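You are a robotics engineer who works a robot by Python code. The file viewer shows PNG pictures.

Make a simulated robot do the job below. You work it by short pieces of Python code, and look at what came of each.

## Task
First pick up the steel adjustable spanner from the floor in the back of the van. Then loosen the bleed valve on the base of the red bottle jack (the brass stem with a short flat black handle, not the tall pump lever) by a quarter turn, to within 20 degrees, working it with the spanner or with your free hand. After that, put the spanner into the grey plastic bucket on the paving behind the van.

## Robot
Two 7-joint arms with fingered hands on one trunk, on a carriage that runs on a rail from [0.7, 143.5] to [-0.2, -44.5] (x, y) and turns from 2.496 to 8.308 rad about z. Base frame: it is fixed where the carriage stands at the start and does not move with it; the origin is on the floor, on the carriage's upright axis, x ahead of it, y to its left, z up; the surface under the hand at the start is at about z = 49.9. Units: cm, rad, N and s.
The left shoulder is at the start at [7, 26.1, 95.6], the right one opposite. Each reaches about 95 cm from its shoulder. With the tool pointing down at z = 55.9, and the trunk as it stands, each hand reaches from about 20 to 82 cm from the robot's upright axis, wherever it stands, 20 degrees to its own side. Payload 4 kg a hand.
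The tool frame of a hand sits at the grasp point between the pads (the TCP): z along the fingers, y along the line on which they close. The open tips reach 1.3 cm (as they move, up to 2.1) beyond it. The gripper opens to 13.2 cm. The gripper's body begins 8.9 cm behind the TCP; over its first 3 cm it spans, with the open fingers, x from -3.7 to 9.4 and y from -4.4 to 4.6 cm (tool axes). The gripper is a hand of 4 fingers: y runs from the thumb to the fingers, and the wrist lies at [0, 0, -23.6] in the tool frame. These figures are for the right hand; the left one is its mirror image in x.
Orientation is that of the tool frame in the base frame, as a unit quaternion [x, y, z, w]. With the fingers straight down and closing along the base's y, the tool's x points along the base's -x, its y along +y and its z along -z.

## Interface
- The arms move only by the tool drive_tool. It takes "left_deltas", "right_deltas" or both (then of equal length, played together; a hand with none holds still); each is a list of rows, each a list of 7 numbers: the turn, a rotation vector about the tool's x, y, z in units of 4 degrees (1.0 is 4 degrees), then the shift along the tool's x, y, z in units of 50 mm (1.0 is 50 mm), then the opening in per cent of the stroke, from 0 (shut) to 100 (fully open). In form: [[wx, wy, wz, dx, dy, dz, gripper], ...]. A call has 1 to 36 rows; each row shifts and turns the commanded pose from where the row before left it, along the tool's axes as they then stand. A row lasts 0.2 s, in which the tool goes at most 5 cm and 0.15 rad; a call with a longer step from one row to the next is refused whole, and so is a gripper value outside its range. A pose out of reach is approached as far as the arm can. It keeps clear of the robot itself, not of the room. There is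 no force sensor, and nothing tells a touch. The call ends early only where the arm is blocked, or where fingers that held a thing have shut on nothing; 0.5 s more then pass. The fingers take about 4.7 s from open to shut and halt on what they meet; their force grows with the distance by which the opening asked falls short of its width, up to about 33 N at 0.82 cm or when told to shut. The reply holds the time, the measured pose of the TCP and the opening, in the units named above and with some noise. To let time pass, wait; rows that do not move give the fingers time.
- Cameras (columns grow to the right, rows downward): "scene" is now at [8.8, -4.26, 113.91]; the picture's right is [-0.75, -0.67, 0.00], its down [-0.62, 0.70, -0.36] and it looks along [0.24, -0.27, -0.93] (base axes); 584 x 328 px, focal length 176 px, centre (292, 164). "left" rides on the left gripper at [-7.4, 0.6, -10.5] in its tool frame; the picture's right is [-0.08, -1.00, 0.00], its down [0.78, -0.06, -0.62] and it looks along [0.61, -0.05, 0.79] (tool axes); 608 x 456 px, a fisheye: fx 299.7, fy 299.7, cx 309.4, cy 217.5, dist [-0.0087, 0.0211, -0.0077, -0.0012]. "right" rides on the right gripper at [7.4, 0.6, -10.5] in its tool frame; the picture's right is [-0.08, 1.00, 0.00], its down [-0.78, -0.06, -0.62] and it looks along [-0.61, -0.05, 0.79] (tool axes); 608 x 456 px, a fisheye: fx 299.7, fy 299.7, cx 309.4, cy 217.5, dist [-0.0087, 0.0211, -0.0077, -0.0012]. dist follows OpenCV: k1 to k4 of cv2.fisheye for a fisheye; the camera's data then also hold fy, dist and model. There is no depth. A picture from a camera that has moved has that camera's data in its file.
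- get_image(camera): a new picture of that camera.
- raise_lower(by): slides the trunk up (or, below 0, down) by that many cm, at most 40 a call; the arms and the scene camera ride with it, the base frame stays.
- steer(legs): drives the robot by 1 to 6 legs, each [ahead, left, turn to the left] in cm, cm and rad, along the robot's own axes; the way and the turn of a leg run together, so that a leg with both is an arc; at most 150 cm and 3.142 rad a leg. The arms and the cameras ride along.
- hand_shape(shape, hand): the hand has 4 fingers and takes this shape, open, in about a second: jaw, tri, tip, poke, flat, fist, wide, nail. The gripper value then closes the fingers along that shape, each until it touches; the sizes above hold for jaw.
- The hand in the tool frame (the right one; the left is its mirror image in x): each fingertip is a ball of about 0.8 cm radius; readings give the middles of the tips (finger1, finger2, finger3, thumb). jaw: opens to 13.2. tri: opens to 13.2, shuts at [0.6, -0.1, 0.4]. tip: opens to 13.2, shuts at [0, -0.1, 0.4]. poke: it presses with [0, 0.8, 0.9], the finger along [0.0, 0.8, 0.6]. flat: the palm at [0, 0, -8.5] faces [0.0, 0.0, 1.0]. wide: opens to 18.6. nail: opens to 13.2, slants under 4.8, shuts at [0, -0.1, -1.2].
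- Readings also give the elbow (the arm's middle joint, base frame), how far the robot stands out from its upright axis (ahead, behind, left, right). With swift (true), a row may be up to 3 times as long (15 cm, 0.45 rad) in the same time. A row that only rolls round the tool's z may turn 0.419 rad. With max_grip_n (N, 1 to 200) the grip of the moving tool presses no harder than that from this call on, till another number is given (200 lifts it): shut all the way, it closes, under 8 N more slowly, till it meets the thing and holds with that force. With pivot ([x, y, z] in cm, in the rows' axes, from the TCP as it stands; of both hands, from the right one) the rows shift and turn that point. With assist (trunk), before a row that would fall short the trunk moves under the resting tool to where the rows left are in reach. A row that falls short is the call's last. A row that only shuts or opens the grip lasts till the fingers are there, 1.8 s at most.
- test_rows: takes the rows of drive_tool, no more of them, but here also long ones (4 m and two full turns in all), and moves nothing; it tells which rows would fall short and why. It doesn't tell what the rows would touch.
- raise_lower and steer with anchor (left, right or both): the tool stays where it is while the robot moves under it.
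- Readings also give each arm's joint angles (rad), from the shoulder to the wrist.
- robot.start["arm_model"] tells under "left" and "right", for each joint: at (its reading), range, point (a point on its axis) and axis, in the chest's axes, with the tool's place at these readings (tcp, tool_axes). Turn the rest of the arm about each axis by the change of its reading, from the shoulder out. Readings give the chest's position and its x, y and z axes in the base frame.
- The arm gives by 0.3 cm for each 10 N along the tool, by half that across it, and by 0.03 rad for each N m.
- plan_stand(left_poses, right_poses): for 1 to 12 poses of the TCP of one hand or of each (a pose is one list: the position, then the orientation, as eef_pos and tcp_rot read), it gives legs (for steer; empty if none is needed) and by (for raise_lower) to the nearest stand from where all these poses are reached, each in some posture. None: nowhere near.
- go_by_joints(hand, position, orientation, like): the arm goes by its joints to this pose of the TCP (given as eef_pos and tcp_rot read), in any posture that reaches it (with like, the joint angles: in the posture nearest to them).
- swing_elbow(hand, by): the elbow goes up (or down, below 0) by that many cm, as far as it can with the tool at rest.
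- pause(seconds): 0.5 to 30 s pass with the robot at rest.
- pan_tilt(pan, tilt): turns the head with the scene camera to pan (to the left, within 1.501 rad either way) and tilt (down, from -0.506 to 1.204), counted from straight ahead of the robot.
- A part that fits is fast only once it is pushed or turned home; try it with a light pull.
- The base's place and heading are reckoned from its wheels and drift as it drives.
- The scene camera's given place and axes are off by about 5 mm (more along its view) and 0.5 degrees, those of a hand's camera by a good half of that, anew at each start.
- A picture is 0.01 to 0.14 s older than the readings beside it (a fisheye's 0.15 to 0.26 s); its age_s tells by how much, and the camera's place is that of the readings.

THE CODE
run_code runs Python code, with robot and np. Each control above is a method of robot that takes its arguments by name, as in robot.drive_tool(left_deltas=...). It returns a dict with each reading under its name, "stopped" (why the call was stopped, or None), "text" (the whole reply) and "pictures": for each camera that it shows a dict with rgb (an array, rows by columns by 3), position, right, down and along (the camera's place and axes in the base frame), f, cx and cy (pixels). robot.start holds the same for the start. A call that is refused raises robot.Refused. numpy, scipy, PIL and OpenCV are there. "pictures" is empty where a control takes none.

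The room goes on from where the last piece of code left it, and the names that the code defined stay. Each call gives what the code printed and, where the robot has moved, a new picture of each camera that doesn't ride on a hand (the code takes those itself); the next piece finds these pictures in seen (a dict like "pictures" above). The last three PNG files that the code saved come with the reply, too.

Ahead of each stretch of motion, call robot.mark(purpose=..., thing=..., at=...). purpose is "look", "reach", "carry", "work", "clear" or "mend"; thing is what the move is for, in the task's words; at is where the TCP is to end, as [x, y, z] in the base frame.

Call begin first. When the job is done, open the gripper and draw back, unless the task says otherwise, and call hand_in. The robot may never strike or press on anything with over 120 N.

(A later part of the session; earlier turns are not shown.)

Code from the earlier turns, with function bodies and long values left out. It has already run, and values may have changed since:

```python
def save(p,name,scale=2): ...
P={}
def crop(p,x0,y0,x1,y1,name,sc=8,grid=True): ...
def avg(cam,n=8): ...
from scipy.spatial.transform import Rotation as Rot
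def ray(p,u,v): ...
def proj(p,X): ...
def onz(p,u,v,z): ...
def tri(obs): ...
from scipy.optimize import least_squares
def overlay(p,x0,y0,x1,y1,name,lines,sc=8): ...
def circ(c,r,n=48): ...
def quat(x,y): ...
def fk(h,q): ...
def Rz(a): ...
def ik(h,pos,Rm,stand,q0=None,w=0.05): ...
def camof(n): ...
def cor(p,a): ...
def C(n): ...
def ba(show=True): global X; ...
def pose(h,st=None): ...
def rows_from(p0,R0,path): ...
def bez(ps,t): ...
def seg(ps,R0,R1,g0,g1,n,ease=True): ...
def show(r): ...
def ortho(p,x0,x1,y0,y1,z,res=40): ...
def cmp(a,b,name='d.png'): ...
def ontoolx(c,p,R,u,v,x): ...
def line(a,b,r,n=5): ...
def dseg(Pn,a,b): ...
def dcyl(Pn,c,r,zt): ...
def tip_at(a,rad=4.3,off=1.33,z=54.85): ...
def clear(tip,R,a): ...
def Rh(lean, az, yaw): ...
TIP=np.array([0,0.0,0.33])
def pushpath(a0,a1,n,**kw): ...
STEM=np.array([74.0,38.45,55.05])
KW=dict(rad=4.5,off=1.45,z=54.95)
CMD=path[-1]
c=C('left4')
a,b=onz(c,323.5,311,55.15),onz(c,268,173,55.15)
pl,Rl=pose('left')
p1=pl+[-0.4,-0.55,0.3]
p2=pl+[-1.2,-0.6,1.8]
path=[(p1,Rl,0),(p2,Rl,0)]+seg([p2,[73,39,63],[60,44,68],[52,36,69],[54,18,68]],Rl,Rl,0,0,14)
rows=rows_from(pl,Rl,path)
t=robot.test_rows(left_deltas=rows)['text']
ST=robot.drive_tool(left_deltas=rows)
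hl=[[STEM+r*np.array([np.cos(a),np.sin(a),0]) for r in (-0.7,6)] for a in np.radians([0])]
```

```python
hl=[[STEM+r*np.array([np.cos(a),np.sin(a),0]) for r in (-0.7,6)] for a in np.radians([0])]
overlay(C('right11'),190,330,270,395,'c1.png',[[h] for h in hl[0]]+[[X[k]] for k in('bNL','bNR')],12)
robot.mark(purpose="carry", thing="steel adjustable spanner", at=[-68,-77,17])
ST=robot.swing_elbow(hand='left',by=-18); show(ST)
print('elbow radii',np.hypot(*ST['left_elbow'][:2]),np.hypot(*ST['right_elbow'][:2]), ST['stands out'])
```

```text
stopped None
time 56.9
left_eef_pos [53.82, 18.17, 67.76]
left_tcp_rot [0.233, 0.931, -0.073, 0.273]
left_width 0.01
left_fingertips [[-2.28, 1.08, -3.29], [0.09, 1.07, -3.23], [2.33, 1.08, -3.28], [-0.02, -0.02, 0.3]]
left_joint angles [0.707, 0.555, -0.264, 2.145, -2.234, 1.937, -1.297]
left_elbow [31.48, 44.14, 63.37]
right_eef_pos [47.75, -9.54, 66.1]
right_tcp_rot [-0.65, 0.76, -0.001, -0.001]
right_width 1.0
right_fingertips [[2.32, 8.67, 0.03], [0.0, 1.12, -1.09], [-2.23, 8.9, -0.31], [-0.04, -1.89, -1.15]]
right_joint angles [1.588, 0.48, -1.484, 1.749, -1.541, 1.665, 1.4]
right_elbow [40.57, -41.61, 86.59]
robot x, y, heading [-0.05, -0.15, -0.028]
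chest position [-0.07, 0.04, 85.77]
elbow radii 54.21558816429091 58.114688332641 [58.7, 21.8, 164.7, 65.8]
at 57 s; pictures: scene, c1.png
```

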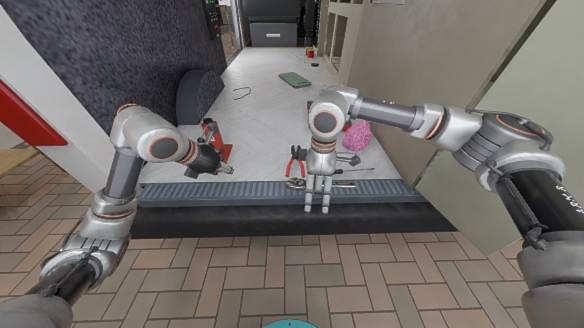

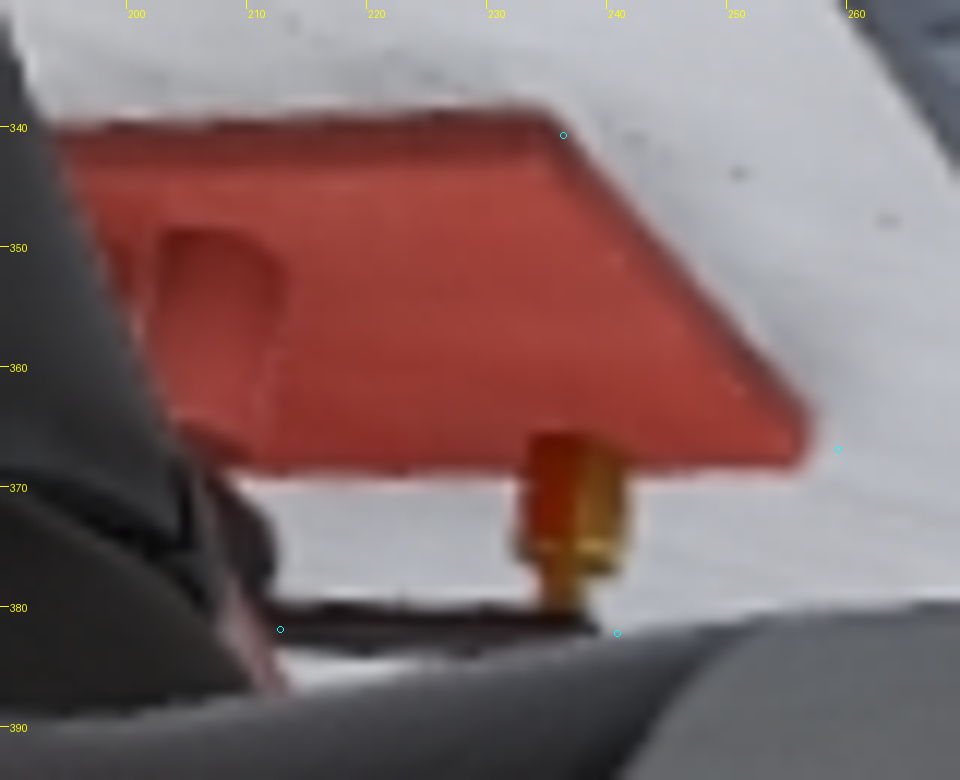

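```python
a=np.array([57,-51.5,0]); b=np.array([30.5,-58.5,0]); n=np.cross(b-a,[0,0,1])
for cam,uvs in [('scene3',[(200,0),(207,50),(206,85),(214,125),(223,155),(191,84)]),('scene9',[(487,254),(418,187),(520,238)])]:
  for uv in uvs:
    o,d=ray(C(cam),*uv); print(cam,uv,o+d*((a-o)@n)/(d@n))
print(tri([(C('left1'),543,342),(C('left0'),594.5,228),(C('scene9'),487,254)]))
P['scene12']=avg('scene',3); save(P['scene12'],'s.png',3)
P['left5']=avg('left',3); save(P['left5'],'l5.png',2)
```

```text
scene3 (200, 0) [ 28.26 -59.09 125.95]
scene3 (207, 50) [ 29.13 -58.86 116.88]
scene3 (206, 85) [ 31.33 -58.28 109.01]
scene3 (214, 125) [ 31.93 -58.12  97.75]
scene3 (223, 155) [ 31.58 -58.21  87.01]
scene3 (191, 84) [ 34.85 -57.35 109.36]
scene9 (487, 254) [ 30.97 -58.38  53.64]
scene9 (418, 187) [ 55.74 -51.83  53.87]
scene9 (520, 238) [ 30.93 -58.39  64.27]
(array([ 30.75, -58.79,  52.46]), [array([ 0.5, -0.2]), array([1.7, 0.4]), array([-1.1,  2.3])])
at 57 s; pictures: s.png, l5.png
```

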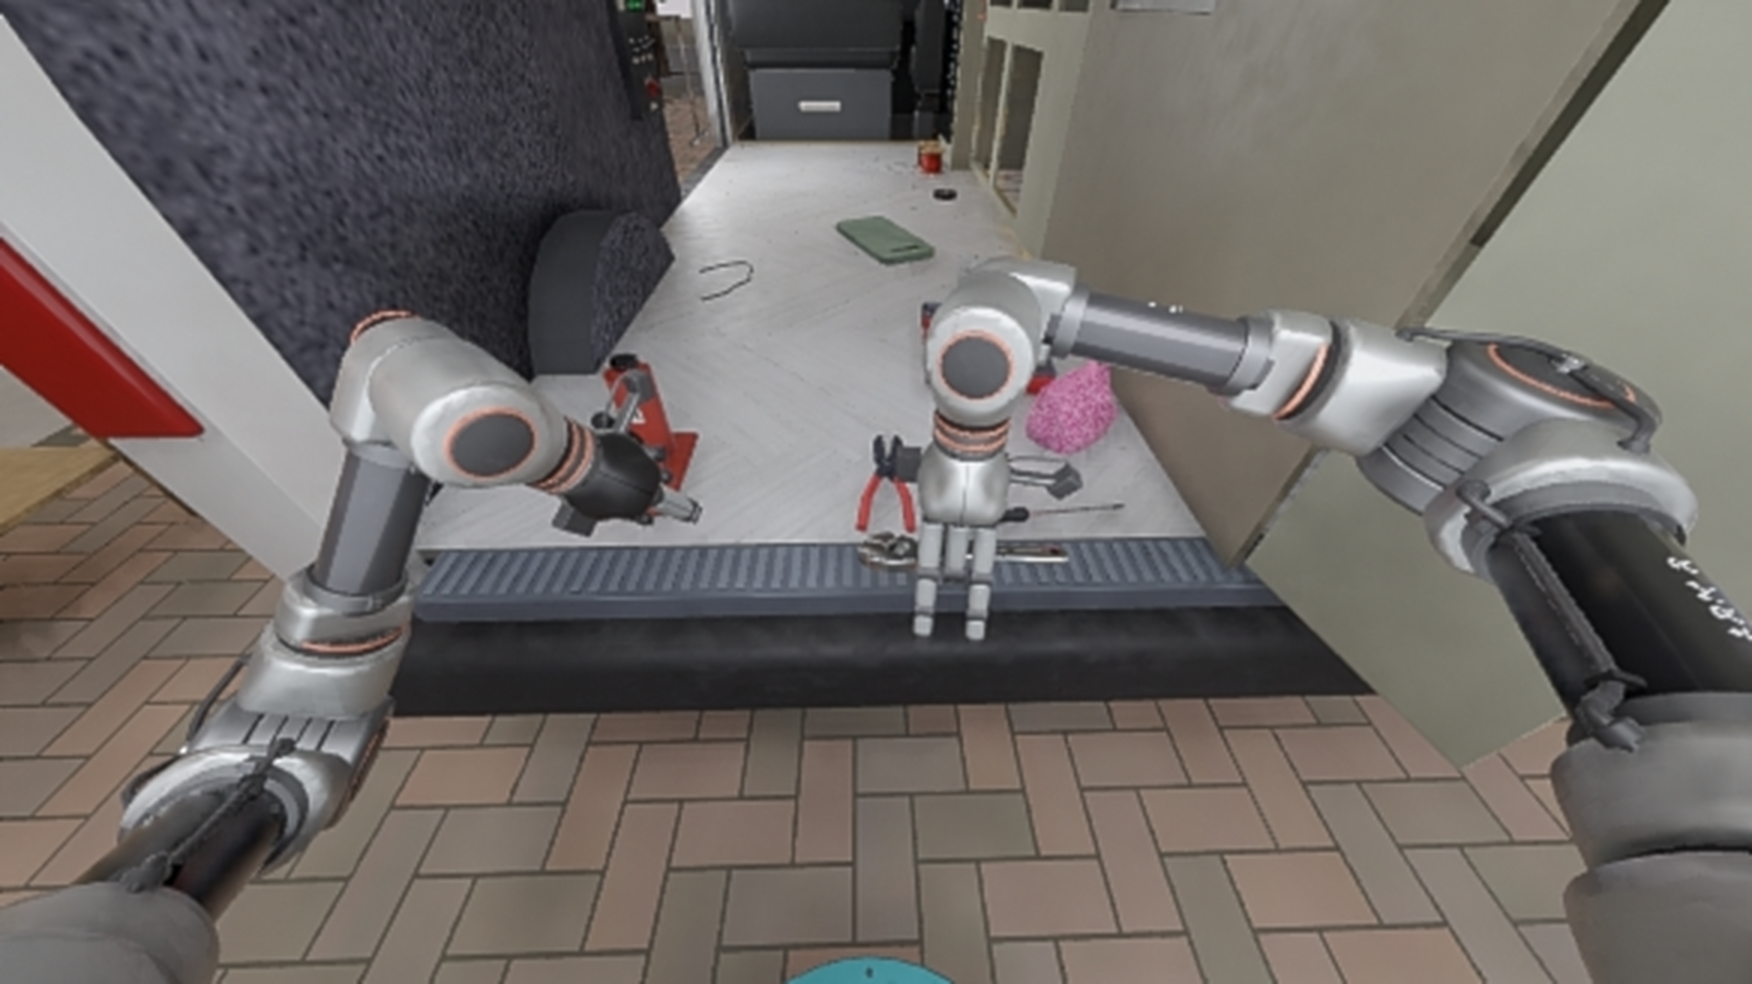

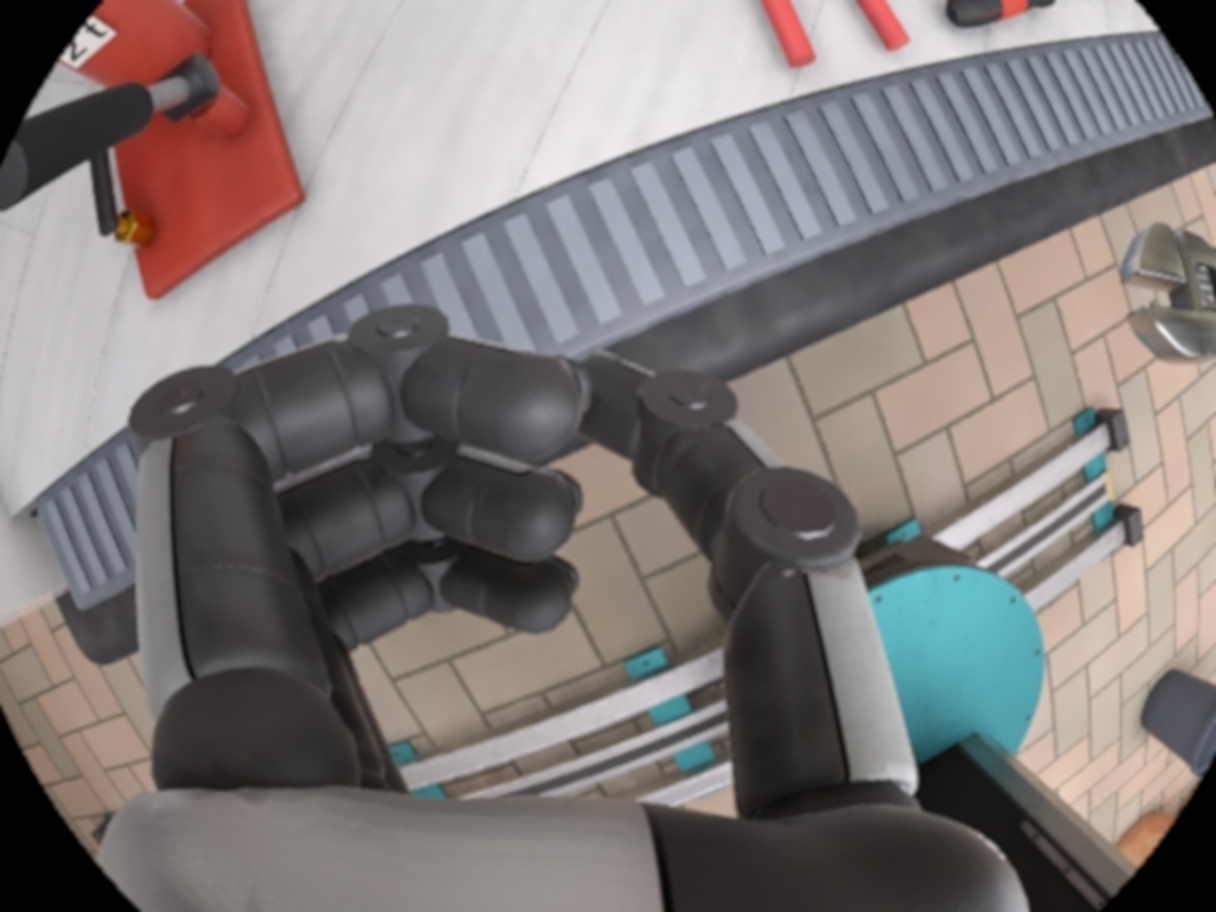

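```python
c=C('left5'); a,b=onz(c,54,115,55.1),onz(c,49.5,77,55.1); print('handle angle',a,b,np.degrees(np.arctan2(*(b-a)[1::-1])))
hd0=ST['robot x, y, heading'][2]; hd1=-2.45
l1=Rz(hd0).T@np.array([0.05,10,0]); l3=Rz(hd1).T@np.array([-0.25,-52,0])
ST=robot.steer(legs=[[float(l1[0]),float(l1[1]),0],[0,0,float(hd1-hd0)],[float(l3[0]),float(l3[1]),0]]); show(ST)
P['scene13']=avg('scene',4); save(P['scene13'],'s.png',3)
P['right12']=avg('right',3); save(P['right12'],'r12.png',2)
```

```text
handle angle [73.65 38.73 55.1 ] [78.85 38.35 55.1 ] -4.222753677829305
stopped None
time 66.7
left_eef_pos [-29.31, -90.92, 68.0]
left_tcp_rot [0.954, 0.104, -0.281, 0.029]
left_width 0.01
left_fingertips [[-2.28, 1.08, -3.29], [0.09, 1.07, -3.23], [2.33, 1.08, -3.28], [-0.02, -0.02, 0.3]]
left_joint angles [0.712, 0.557, -0.269, 2.147, -2.238, 1.937, -1.293]
left_elbow [4.36, -96.39, 63.46]
right_eef_pos [-42.73, -65.9, 66.18]
right_tcp_rot [0.488, 0.873, 0.001, -0.001]
right_width 1.0
right_fingertips [[2.32, 8.67, 0.03], [-0.03, 1.16, -1.03], [-2.23, 8.9, -0.31], [-0.04, -1.89, -1.15]]
right_joint angles [1.588, 0.48, -1.484, 1.749, -1.541, 1.665, 1.4]
right_elbow [-58.15, -36.73, 86.55]
robot x, y, heading [-0.34, -42.32, -2.463]
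chest position [-0.31, -42.17, 85.74]
at 67 s; pictures: scene, s.png, r12.png
```

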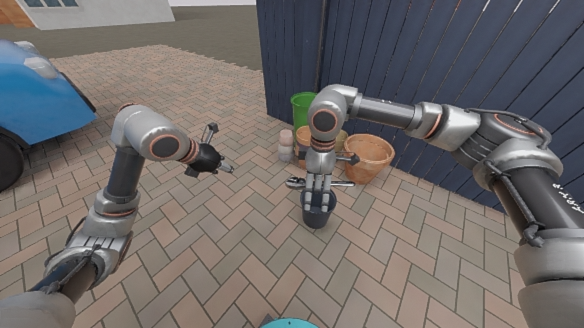

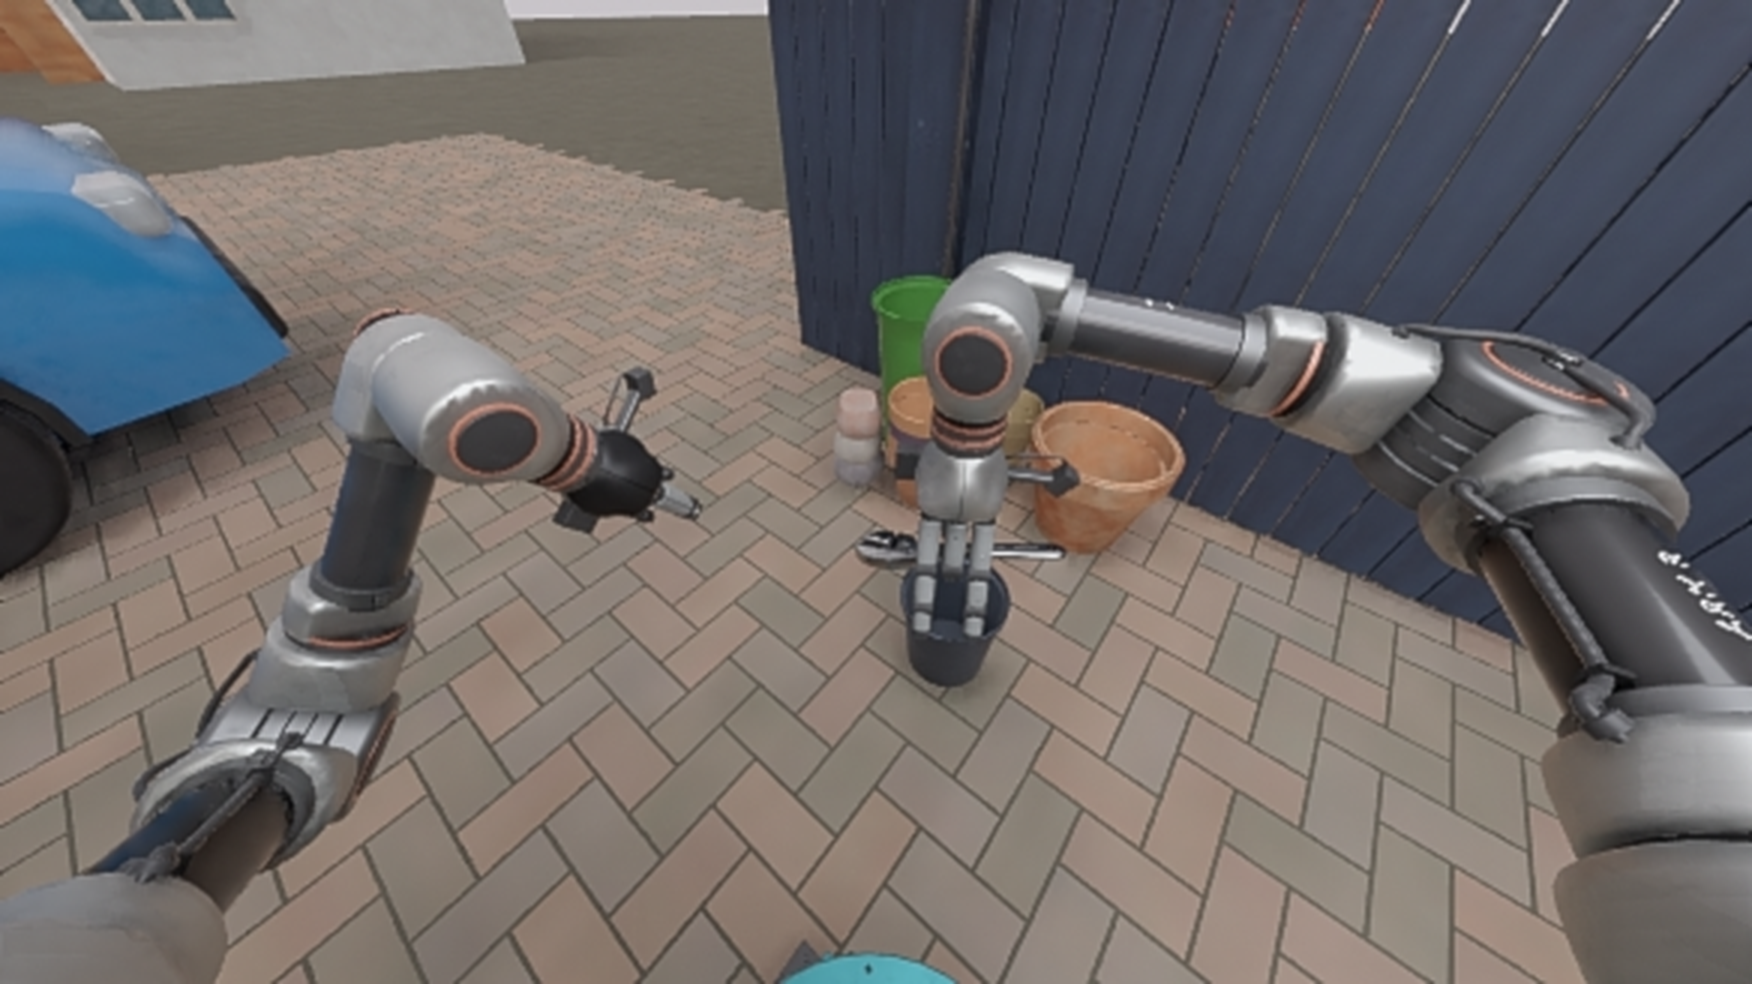

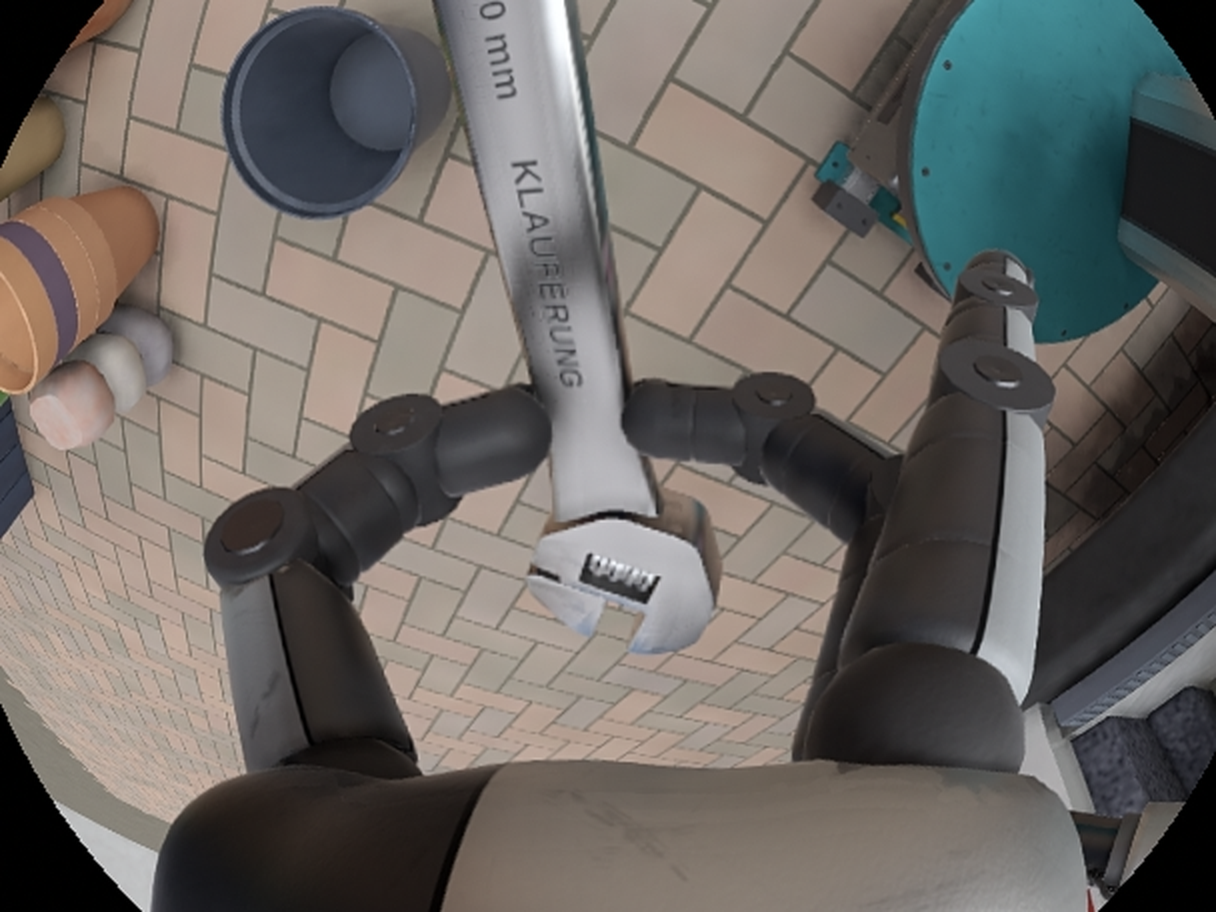

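```python
ST=robot.raise_lower(by=-32); show(ST)
P['scene14']=avg('scene',4); crop(P['scene14'],260,120,380,230,'c1.png',8)
P['right13']=avg('right',3); save(P['right13'],'r13.png',2)
crop(P['right12'],100,0,240,120,'c2.png',8)
```

```text
stopped None
time 71.0
left_eef_pos [-29.29, -90.86, 36.0]
left_tcp_rot [0.954, 0.104, -0.281, 0.029]
left_width 0.01
left_fingertips [[-2.28, 1.08, -3.29], [0.09, 1.07, -3.23], [2.33, 1.08, -3.28], [-0.02, -0.02, 0.3]]
left_joint angles [0.717, 0.557, -0.271, 2.147, -2.236, 1.939, -1.29]
left_elbow [4.63, -96.15, 31.51]
right_eef_pos [-42.75, -65.92, 34.13]
right_tcp_rot [0.488, 0.873, 0.001, -0.001]
right_width 1.0
right_fingertips [[2.32, 8.67, 0.03], [-0.03, 1.16, -1.03], [-2.23, 8.9, -0.31], [-0.04, -1.89, -1.15]]
right_joint angles [1.59, 0.48, -1.482, 1.749, -1.539, 1.667, 1.398]
right_elbow [-58.05, -36.78, 54.79]
robot x, y, heading [-0.34, -42.36, -2.463]
chest position [-0.33, -42.2, 53.68]
at 71 s; pictures: scene, c1.png, r13.png, c2.png
```

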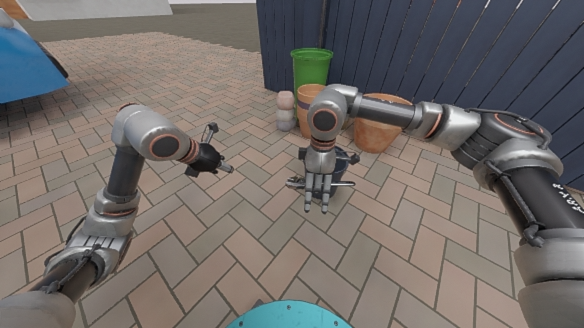

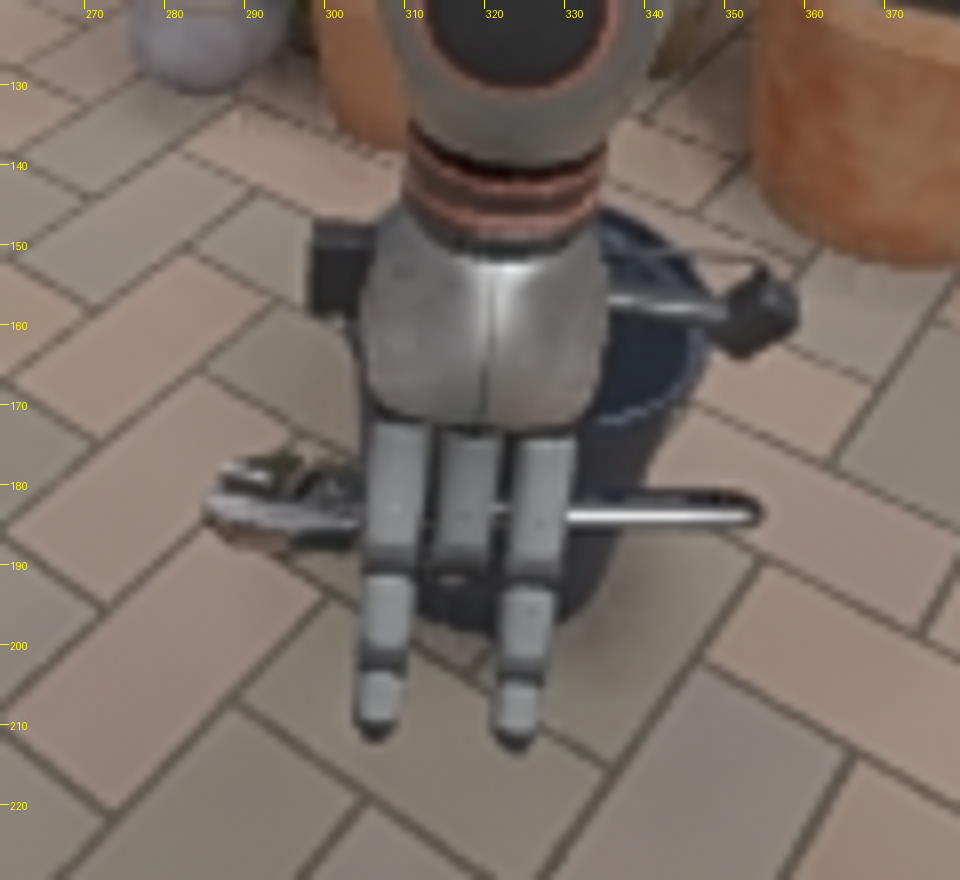

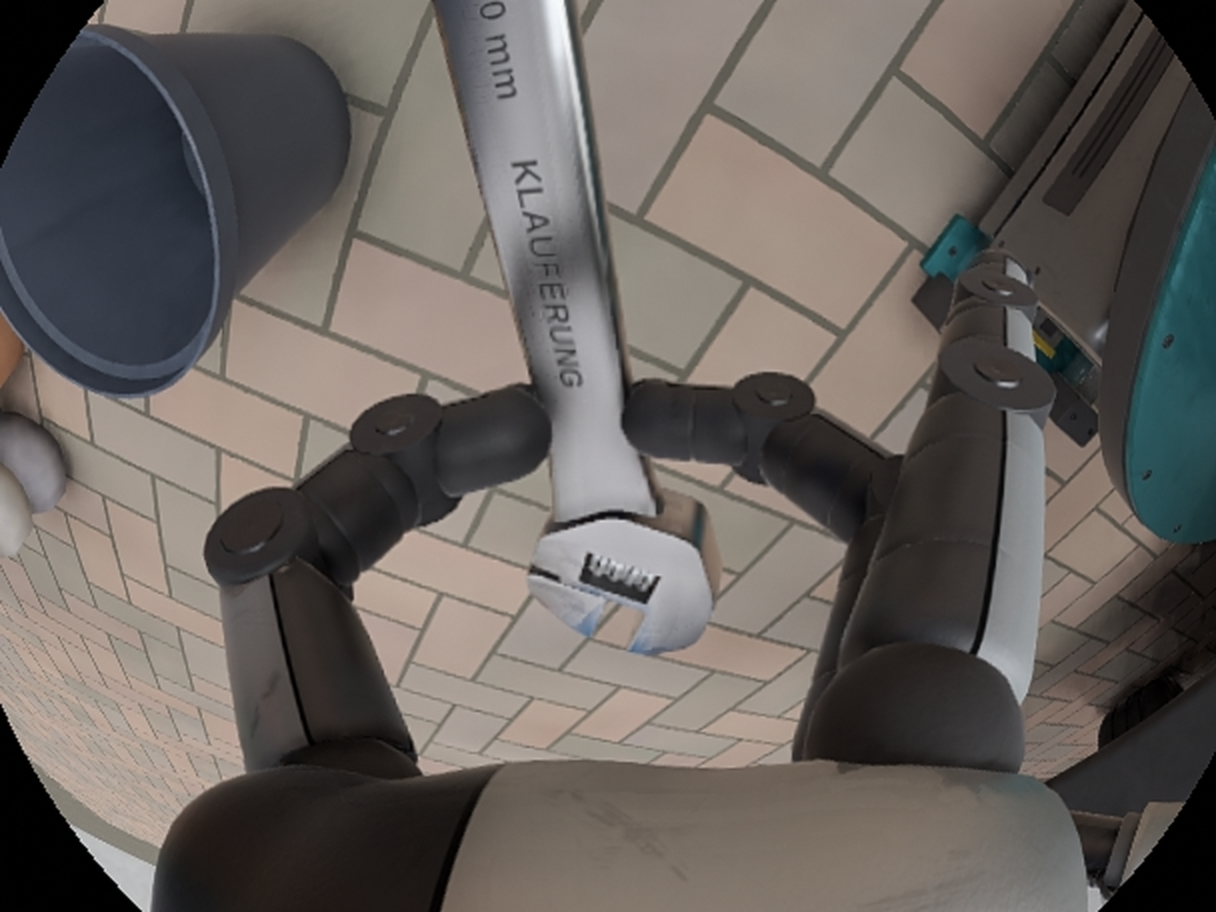

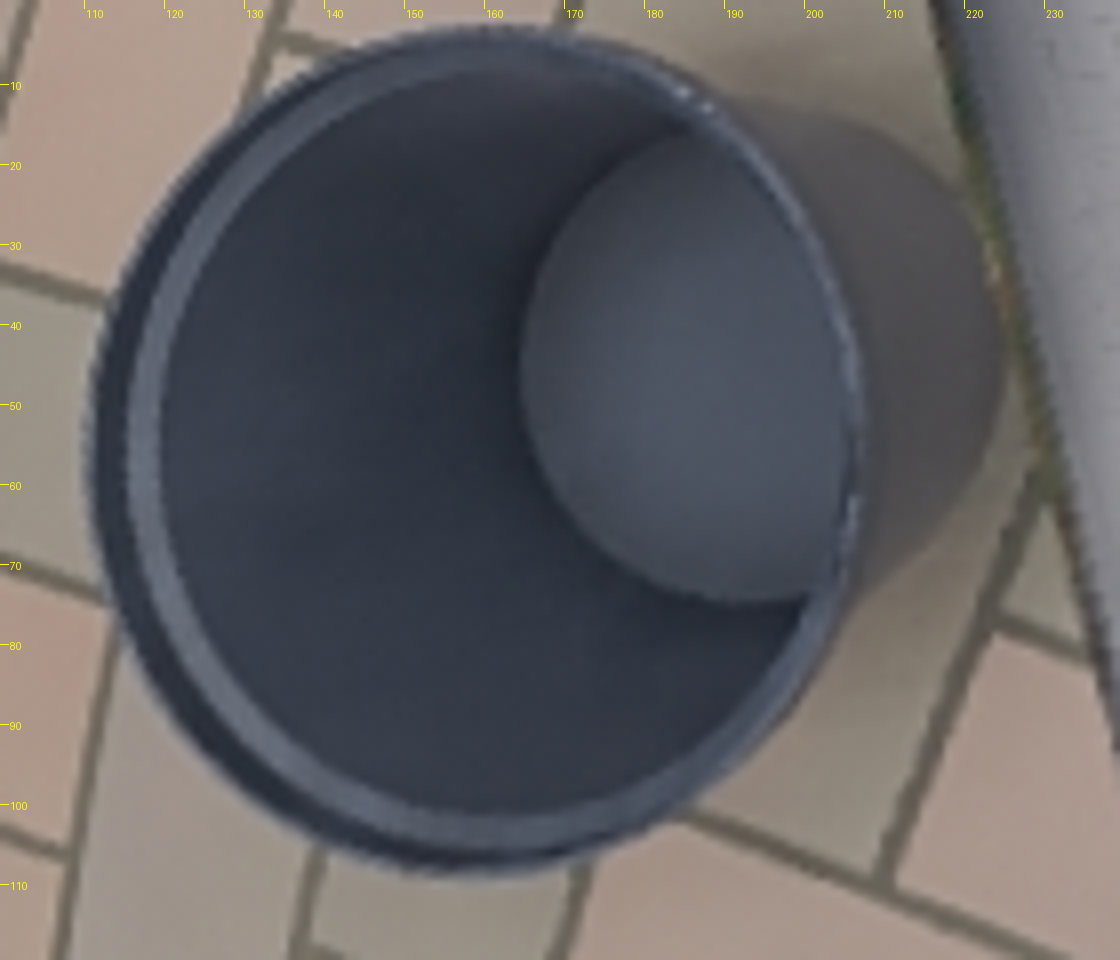

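```python
def cp(l): return np.array(l)/8+[99.5,-0.5]
out12=cp([(82,440),(110,290),(170,180),(265,92),(400,35),(510,24),(620,45),(720,105),(820,240),(866,400),(850,590),(790,710),(690,810),(570,868),(460,880),(320,845),(200,760),(115,625)])
out13=np.array([(95,25),(150,72),(195,160),(217,250),(210,335),(175,385),(130,397),(75,382),(25,345)])/2
led12=cp([(160,440),(185,300),(250,180),(350,105),(480,72),(185,590),(260,715),(380,795),(500,815),(650,775),(760,680)])
led13=np.array([(2,235),(40,305),(90,350),(140,365),(180,355)])/2
bot12=cp([(520,370),(540,260),(600,170),(680,128),(545,475),(620,565),(730,602),(800,595)])
def fitc(sets,z0,fixz=False):
    def f(a): return np.concatenate([[np.hypot(*(onz(C(n),u,v,z0 if fixz else a[3])[:2]-a[:2]))-a[2] for u,v in s] for n,s in sets])
    s=least_squares(f,[-68,-77,10,z0]); print(s.x,np.abs(s.fun).max()); return s.x
RIM=fitc([('right12',out12),('right13',out13)],22); LED=fitc([('right12',led12),('right13',led13)],20); BOT=fitc([('right12',bot12)],0.4,True); fitc([('right12',bot12)],1.5,True)
pr,Rr=pose('right')
for n,uv,uv2 in [('jaw1',(316,326),(285,182.5)),('jaw2',(294.5,318.5),(286.5,178))]:
    x,e=tri([(C('right13'),*uv),(C('scene14'),*uv2)]); print(n,Rr.T@(x-pr),e)
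for z in (-0.5,-1,-1.5): print(Rr.T@(onz(C('scene14'),354.5,183.3,pr[2]-z)-pr),Rr.T@(onz(C('right13'),252,1,pr[2]-z)-pr))
```

```text
[-69.54 -76.28  10.85  21.67] 0.3264284461023603
[-69.72 -76.42   9.8   19.33] 0.23514025724604082
[-69.54 -76.23   8.2    0.4 ] 0.14473184350258705
[-69.19 -75.98   8.08   1.5 ] 0.14264033072721816
jaw1 [-9.37  0.31 -0.38] [array([ 3.2, -3.7]), array([-0.3, -1. ])]
jaw2 [-9.06 -1.28 -0.21] [array([-0.3,  0.3]), array([0. , 0.1])]
[11.61 -1.55 -0.47] [ 8.18 -0.75 -0.48]
[11.43 -1.09 -0.97] [ 8.14 -0.67 -0.98]
[11.25 -0.64 -1.47] [ 8.11 -0.58 -1.48]
at 71 s; pictures: none, as the robot has not moved
```

```python
from scipy.optimize import minimize
c=C('right13')
for n,u,v,x in [('thDIP',197,212,.9),('thPIP',127,263,1.0),('fDIP',386,196,.9),('fPIP',460,243,1.0),('f1tip',497,137,2.3),('f1DIP',499,143,3.2),('f1PIP',499,186,3.3)]: print(n,ontoolx(c,pr,Rr,u,v,x))
c=C('scene14')
def ontooly(c,p,R,u,v,y):
    o,d=ray(c,u,v); o=R.T@(o-p); d=R.T@d; return o+d*(y-o[1])/d[1]
for n,u,v in [('box1',298,159),('box2',298,147),('cam1',352,164),('cam2',359,159),('cam3',348,159),('cam4',355,152)]: print(n,ontooly(c,pr,Rr,u,v,0.6))
HR=line([0,-1.9,-1.1],[0,-3.7,-1.8],.95,3)+line([0,-3.7,-1.8],[0,-5.2,-4.5],1.1,3)+line([0,-5.2,-4.5],[0,-3.3,-9],1.15,4)+line([0,1.2,-1.1],[0,3.1,-1.6],.95,3)+line([0,3.1,-1.6],[0,5,-4.2],1.1,3)
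for x in(-2.3,2.3): HR+=line([x,9.0,-0.1],[x,6.2,-4.8],1.05,6)+line([x,6.2,-4.8],[x,3.3,-9.3],1.2,5)
for x in(-2.6,0,2.6):
    for y in(-3.3,-1.1,1.1,3.3): HR+=line([x,y,-9.9],[x,y,-13.5],1.35,4)
HR+=line([0,0,-15],[0,0,-19],3.5,3)+[(0,0,-23.6,6),(8.2,.6,-11,1.7),(-4.8,0,-14,1.8)]+line([4,0,-12.5],[7.5,0.5,-11.5],1,3)
HR=np.array(HR)
SP=np.array(line([10.5,-1.1,-1],[-3,-.4,-.8],.85,16)+[(-4.5,-1.3,-.2,1.4),(-4.5,.9,-1.3,1.4),(-6.3,-1.6,0,1.2),(-6.5,1,-1.2,1.2),(-8.6,-1.3,-.2,.6),(-8.6,.4,-.6,.7)])
BC=np.array([-69.6,-76.3,0])
prof=np.array([(0,.4),(8.2,.4),(9.8,19.5),(10.55,19.6),(10.6,21.7),(10.9,21.7),(10.9,19.4),(8.5,0)])
def dbucket(Pn):
    Q=np.c_[np.hypot(Pn[:,0]-BC[0],Pn[:,1]-BC[1]),Pn[:,2]]
    d=np.min([dseg(Q,a,b) for a,b in zip(prof,prof[1:])],0)
    out=(Q[:,1]<21.7)&(Q[:,0]>np.interp(Q[:,1],[.4,19.5,19.6,21.7],[8.2,9.8,10.55,10.6])); return np.where(out,-d,d)
def bcl(p,R): return dbucket(HR[:,:3]@R.T+p)-HR[:,3], dbucket(SP[:,:3]@R.T+p)-SP[:,3]
def Rp(th,ph,az):
    # tool x at azimuth az, fingers down; then pitched by th (head down), rolled by ph about the spanner
    a=np.radians(az); x=np.array([np.cos(a),np.sin(a),0]); z=np.array([0,0,-1.]); R=np.c_[x,np.cross(z,x),z]
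    return R@Rot.from_euler('YX',[th,ph],degrees=True).as_matrix()
def deepest(R,m=.6):
    best=None
    for p0_ in ([0,0,24],[-2,2,22],[2,-2,22]):
        s=minimize(lambda p:p[2],BC+p0_,constraints={'type':'ineq','fun':lambda p:np.r_[bcl(p,R)[0]-m,bcl(p,R)[1]-.2]},method='SLSQP',options=dict(maxiter=60))
        if min(bcl(s.x,R)[0].min()-m,bcl(s.x,R)[1].min()-.2)>-.05 and (best is None or s.x[2]<best[2]): best=s.x
    return best
for th in [-60,-45,-35,25,30,35,40,45,50,60]:
    for ph in [-30,-15,0,15,30]:
        R=Rp(th,ph,180); p=deepest(R)
        if p is not None: print(th,ph,p-BC,'low',round(((SP[:,:3]@R.T+p)[:,2]-SP[:,3]).min(),1),'com',round((p+R@[-1,-.5,-.9])[2],1))
```

```text
thDIP [ 0.9  -4.02 -1.61]
thPIP [ 1.   -5.99 -4.48]
fDIP [ 0.9   3.43 -1.42]
fPIP [ 1.    5.31 -4.38]
f1tip [2.3  9.56 1.02]
f1DIP [ 3.2   7.79 -1.6 ]
f1PIP [ 3.3   5.9  -4.63]
box1 [ -5.52   0.6  -10.24]
box2 [ -5.61   0.6  -14.21]
cam1 [  8.41   0.6  -10.09]
cam2 [  9.68   0.6  -11.95]
cam3 [  7.07   0.6  -11.65]
cam4 [  8.21   0.6  -14.04]
-60 -30 [ 7.29  0.67 20.42] low 10.6 com 21.5
-60 -15 [ 7.04 -1.47 20.19] low 10.6 com 21.4
-60 0 [ 6.75 -3.53 20.92] low 11.5 com 22.2
-60 15 [ 5.94 -5.78 22.04] low 12.7 com 23.4
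-60 30 [ 66.42 -15.12  30.97] low 21.7 com 32.4
-45 -30 [ 5.75  1.15 19.75] low 11.7 com 20.8
-45 -15 [ 5.8  -1.   19.64] low 11.8 com 20.9
-45 0 [ 5.87 -3.92 20.38] low 12.8 com 21.7
-45 15 [ 0.24 -1.02 20.38] low 13.0 com 21.8
-45 30 [ 0.19 -1.15 21.72] low 14.4 com 23.2
-35 -30 [ 0.91 -1.03 19.44] low 12.8 com 20.4
-35 -15 [ 0.97 -0.75 19.4 ] low 13.1 com 20.6
-35 0 [ 1.14 -1.   19.47] low 13.4 com 20.8
-35 15 [ 3.79 -4.57 19.48] low 13.6 com 20.9
-35 30 [ 3.15 -5.17 20.39] low 14.7 com 21.8
25 -30 [-0.34  0.28 17.65] low 13.0 com 17.7
25 -15 [ 0.06 -1.34 16.4 ] low 12.0 com 16.7
25 0 [-0.04 -1.58 15.19] low 11.1 com 15.6
25 15 [-0.19 -1.74 15.08] low 11.2 com 15.6
25 30 [-0.29 -2.09 15.86] low 11.8 com 16.4
30 -30 [-1.84  0.27 17.51] low 12.2 com 17.5
30 -15 [-0.76 -1.07 16.55] low 11.5 com 16.7
30 0 [-0.33 -1.57 14.38] low 9.6 com 14.7
30 15 [ 0.05 -1.67 14.78] low 10.2 com 15.1
30 30 [-0.76 -3.21 15.96] low 11.2 com 16.4
35 -30 [-3.32  0.36 17.44] low 11.5 com 17.3
35 -15 [-2.05 -0.92 16.28] low 10.6 com 16.3
35 0 [-0.77 -1.53 15.35] low 10.0 com 15.5
35 15 [-1.83 -2.75 15.67] low 10.4 com 15.9
35 30 [-2.34 -4.18 16.31] low 10.9 com 16.6
40 -30 [-4.76  0.43 17.72] low 11.2 com 17.5
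40 -15 [-3.82 -1.46 16.74] low 10.5 com 16.7
40 0 [-1.14 -1.51 16.34] low 10.4 com 16.4
40 15 [-0.33 -2.73 16.52] low 10.7 com 16.6
40 30 [-0.23 -3.85 17.77] low 11.8 com 17.9
45 -30 [-5.83  0.41 18.32] low 11.3 com 18.0
45 -15 [-2.94 -0.66 17.93] low 11.1 com 17.7
45 0 [-1.41 -1.46 17.34] low 10.8 com 17.3
45 15 [-0.68 -2.67 17.47] low 11.0 com 17.5
45 30 [-0.16 -4.39 18.6 ] low 12.0 com 18.6
50 -30 [-2.58  0.86 19.89] low 12.4 com 19.5
50 -15 [ 1.12 -1.86 19.63] low 12.4 com 19.3
50 0 [-1.58 -1.27 18.33] low 11.3 com 18.1
50 15 [-0.94 -2.6  18.43] low 11.5 com 18.3
50 30 [-0.11 -4.93 19.43] low 12.3 com 19.3
60 -30 [ 1.33 -1.54 21.45] low 13.2 com 20.8
60 -15 [-2.28 -0.47 20.87] low 12.8 com 20.4
60 0 [-1.76 -0.97 20.32] low 12.4 com 19.9
60 15 [-1.26 -2.61 20.43] low 12.5 com 20.1
60 30 [-0.06 -5.78 21.12] low 13.1 com 20.8
at 71 s; pictures: none, as the robot has not moved
```

```python
HR=line([0,-2.3,-1.1],[0,-4.2,-1.7],.9,3)+line([0,-4.2,-1.7],[0,-6.1,-4.5],1.05,3)+line([0,-6.1,-4.5],[0,-3.3,-9],1.1,4)+line([0,2,-1.1],[0,4,-1.6],.9,3)+line([0,4,-1.6],[0,5.7,-4.4],1.05,3)
for x in(-2.35,2.35): HR+=line([x,8.9,-0.1],[x,5.9,-4.7],.9,5)+line([x,10.3,-1.2],[x,6.6,-5.2],.9,5)+line([x,6.6,-5.2],[x,3.3,-9.3],1.15,5)
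for x in(-2.5,0,2.5):
    for y in(-3.2,-1.1,1.1,3.2): HR+=line([x,y,-9.9],[x,y,-13.5],1.3,4)
HR+=line([0,0,-15],[0,0,-19],3.5,3)+[(0,0,-23.6,6),(8.3,.6,-11.7,1.6)]+line([-4.4,0,-11.2],[-4.4,0,-14],1.4,3)+line([4,0,-12.5],[7.5,0.5,-11.5],1,3)
HR=np.array(HR)
for th in [27,30,33,36,40]:
    for ph in [-15,-7,0,7,15,22]:
        R=Rp(th,ph,180); p=deepest(R,.3)
        if p is not None: print(th,ph,p-BC,'low',round(((SP[:,:3]@R.T+p)[:,2]-SP[:,3]).min(),1),'com',round((p+R@[-1,-.5,-.9])[2],1))
for az in [150,165,180,195,210]:
    R=Rp(32,0,az)
    for z in (30,16):
        q,e,pts=ik('right',BC+[0,-1.7,z],R,(-.33,-42.2,-2.463,53.68),ST['right_joint angles']); print(az,z,q,round(e,2),pts[3])
```

```text
27 -15 [-1.22 -1.41 17.45] low 12.8 com 17.7
27 -7 [-0.53 -2.02 17.05] low 12.6 com 17.3
27 0 [-0.14 -2.34 16.53] low 12.2 com 16.9
27 15 [-0.33 -2.55 16.39] low 12.2 com 16.8
27 22 [-0.42 -2.69 16.37] low 12.1 com 16.8
30 -15 [-1.75 -1.34 17.22] low 12.2 com 17.4
30 -7 [-1.31 -1.86 16.74] low 11.9 com 17.0
30 0 [-0.55 -2.26 16.19] low 11.5 com 16.5
30 7 [-0.38 -2.43 14.97] low 10.4 com 15.3
30 15 [-0.4  -2.71 14.91] low 10.3 com 15.3
30 22 [-0.46 -2.84 15.23] low 10.6 com 15.6
33 -15 [-2.32 -1.28 16.91] low 11.5 com 17.0
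33 -7 [-1.82 -1.8  16.5 ] low 11.3 com 16.7
33 0 [-1.03 -2.19 15.88] low 10.8 com 16.1
33 7 [-0.79 -2.49 15.42] low 10.4 com 15.7
33 15 [-0.76 -2.82 15.24] low 10.3 com 15.5
33 22 [-0.88 -3.09 15.41] low 10.4 com 15.7
36 -15 [-2.88 -1.21 16.89] low 11.1 com 16.9
36 -7 [-2.01 -1.79 16.48] low 10.9 com 16.6
36 0 [-1.37 -2.2  15.92] low 10.4 com 16.1
36 7 [-1.47 -2.72 15.48] low 10.1 com 15.7
36 15 [-1.5  -3.19 15.43] low 10.1 com 15.6
36 22 [-1.51 -3.55 15.38] low 10.0 com 15.6
40 -15 [-3.01 -1.22 17.06] low 10.8 com 17.0
40 -7 [-2.25 -1.78 16.49] low 10.4 com 16.5
40 0 [-1.91 -2.28 16.39] low 10.4 com 16.4
40 7 [-2.16 -2.94 16.11] low 10.3 com 16.2
40 15 [-2.34 -3.71 15.63] low 9.8 com 15.7
40 22 [-2.47 -4.41 15.66] low 9.7 com 15.8
150 30 [ 1.61 -0.04 -1.78  0.47 -1.92  1.59  0.14] 0.0 [-48.25 -53.05  54.62]
150 16 [ 1.32 -0.2  -0.91  0.13 -2.86  1.4   0.03] 0.05 [-43.68 -56.05  46.67]
165 30 [ 1.65  0.11 -1.8   0.77 -1.92  1.5   0.06] 0.0 [-51.77 -49.02  55.89]
165 16 [ 1.43  0.02 -1.84  0.58 -2.    1.31  0.08] 0.0 [-49.45 -51.13  47.66]
180 30 [ 1.67  0.22 -1.8   0.97 -1.93  1.39 -0.08] 0.0 [-54.08 -45.54  56.6 ]
180 16 [ 1.47  0.14 -1.87  0.82 -2.02  1.2  -0.03] 0.0 [-52.48 -47.63  48.83]
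195 30 [ 1.67  0.32 -1.79  1.1  -1.94  1.27 -0.27] 0.0 [-55.84 -42.24  56.77]
195 16 [ 1.49  0.24 -1.89  0.97 -2.03  1.07 -0.19] 0.0 [-54.56 -44.51  49.58]
210 30 [ 1.66  0.41 -1.76  1.19 -1.92  1.14 -0.52] 0.0 [-57.19 -39.12  56.27]
210 16 [ 1.49  0.33 -1.89  1.06 -2.    0.93 -0.43] 0.0 [-56.07 -41.55  49.76]
at 71 s; pictures: none, as the robot has not moved
```

```python
RP=Rp(34,8,182); PD=deepest(RP,.4); print(PD-BC)
pr,Rr=pose('right'); hov=np.array([PD[0],PD[1],25.5])
path=seg([pr,[-62,-75,36],[PD[0],PD[1],36],hov],Rr,RP,0,0,22)
cl=[round(float(min(map(np.min,[np.abs(dbucket(M[:,:3]@R.T+p))-M[:,3] for M in(HR,SP)]))),1) for p,R,g in path]; print(cl)
t=robot.test_rows(right_deltas=rows_from(pr,Rr,path+seg([hov,PD],RP,RP,0,0,6)))['text']; print(t)
if min(cl)>1.2 and t.startswith('every'):
    robot.mark(purpose="carry", thing="steel adjustable spanner", at=[float(v) for v in PD])
    ST=robot.drive_tool(right_deltas=rows_from(pr,Rr,path)); show(ST)
    P['right14']=avg('right',4); P['scene15']=avg('scene',4)
    L=[circ(BC+[0,0,21.7],10.85),circ(BC+[0,0,19.5],9.8),circ(BC+[0,0,.4],8.2)]
    overlay(C('right14'),0,0,608,456,'c1.png',L,2); overlay(C('scene15'),270,100,380,210,'c2.png',L,8)
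```

```text
[-0.93 -2.75 15.56]
[18.0, 17.1, 16.2, 15.4, 14.7, 13.6, 12.7, 11.9, 11.3, 10.7, 10.0, 9.4, 8.5, 7.5, 6.4, 5.3, 4.3, 3.3, 2.7, 2.4, 2.4, 2.2]
every row is in reach
right fingertips at the last pose, as now bent (base frame): [[-73.4, -70.6, 15.9], [-70.1, -77.8, 16.3], [-69.5, -70.2, 13.4], [-69.6, -80.8, 16.8]]
stopped None
time 75.8
left_eef_pos [-29.28, -90.86, 35.95]
left_tcp_rot [0.954, 0.104, -0.281, 0.029]
left_width 0.01
left_fingertips [[-2.28, 1.08, -3.29], [0.09, 1.07, -3.23], [2.33, 1.08, -3.28], [-0.02, -0.02, 0.3]]
left_joint angles [0.714, 0.557, -0.272, 2.147, -2.236, 1.937, -1.292]
left_elbow [4.42, -96.3, 31.69]
right_eef_pos [-70.4, -79.17, 25.49]
right_tcp_rot [-0.036, 0.953, -0.072, -0.29]
right_width 1.0
right_fingertips [[2.32, 8.67, 0.03], [-0.03, 1.16, -1.03], [-2.23, 8.9, -0.31], [-0.04, -1.89, -1.15]]
right_joint angles [1.569, 0.291, -1.742, 1.059, -2.082, 1.213, -0.054]
right_elbow [-55.41, -43.31, 53.44]
robot x, y, heading [-0.34, -42.36, -2.463]
chest position [-0.21, -42.11, 53.75]
at 76 s; pictures: scene, c1.png, c2.png
```

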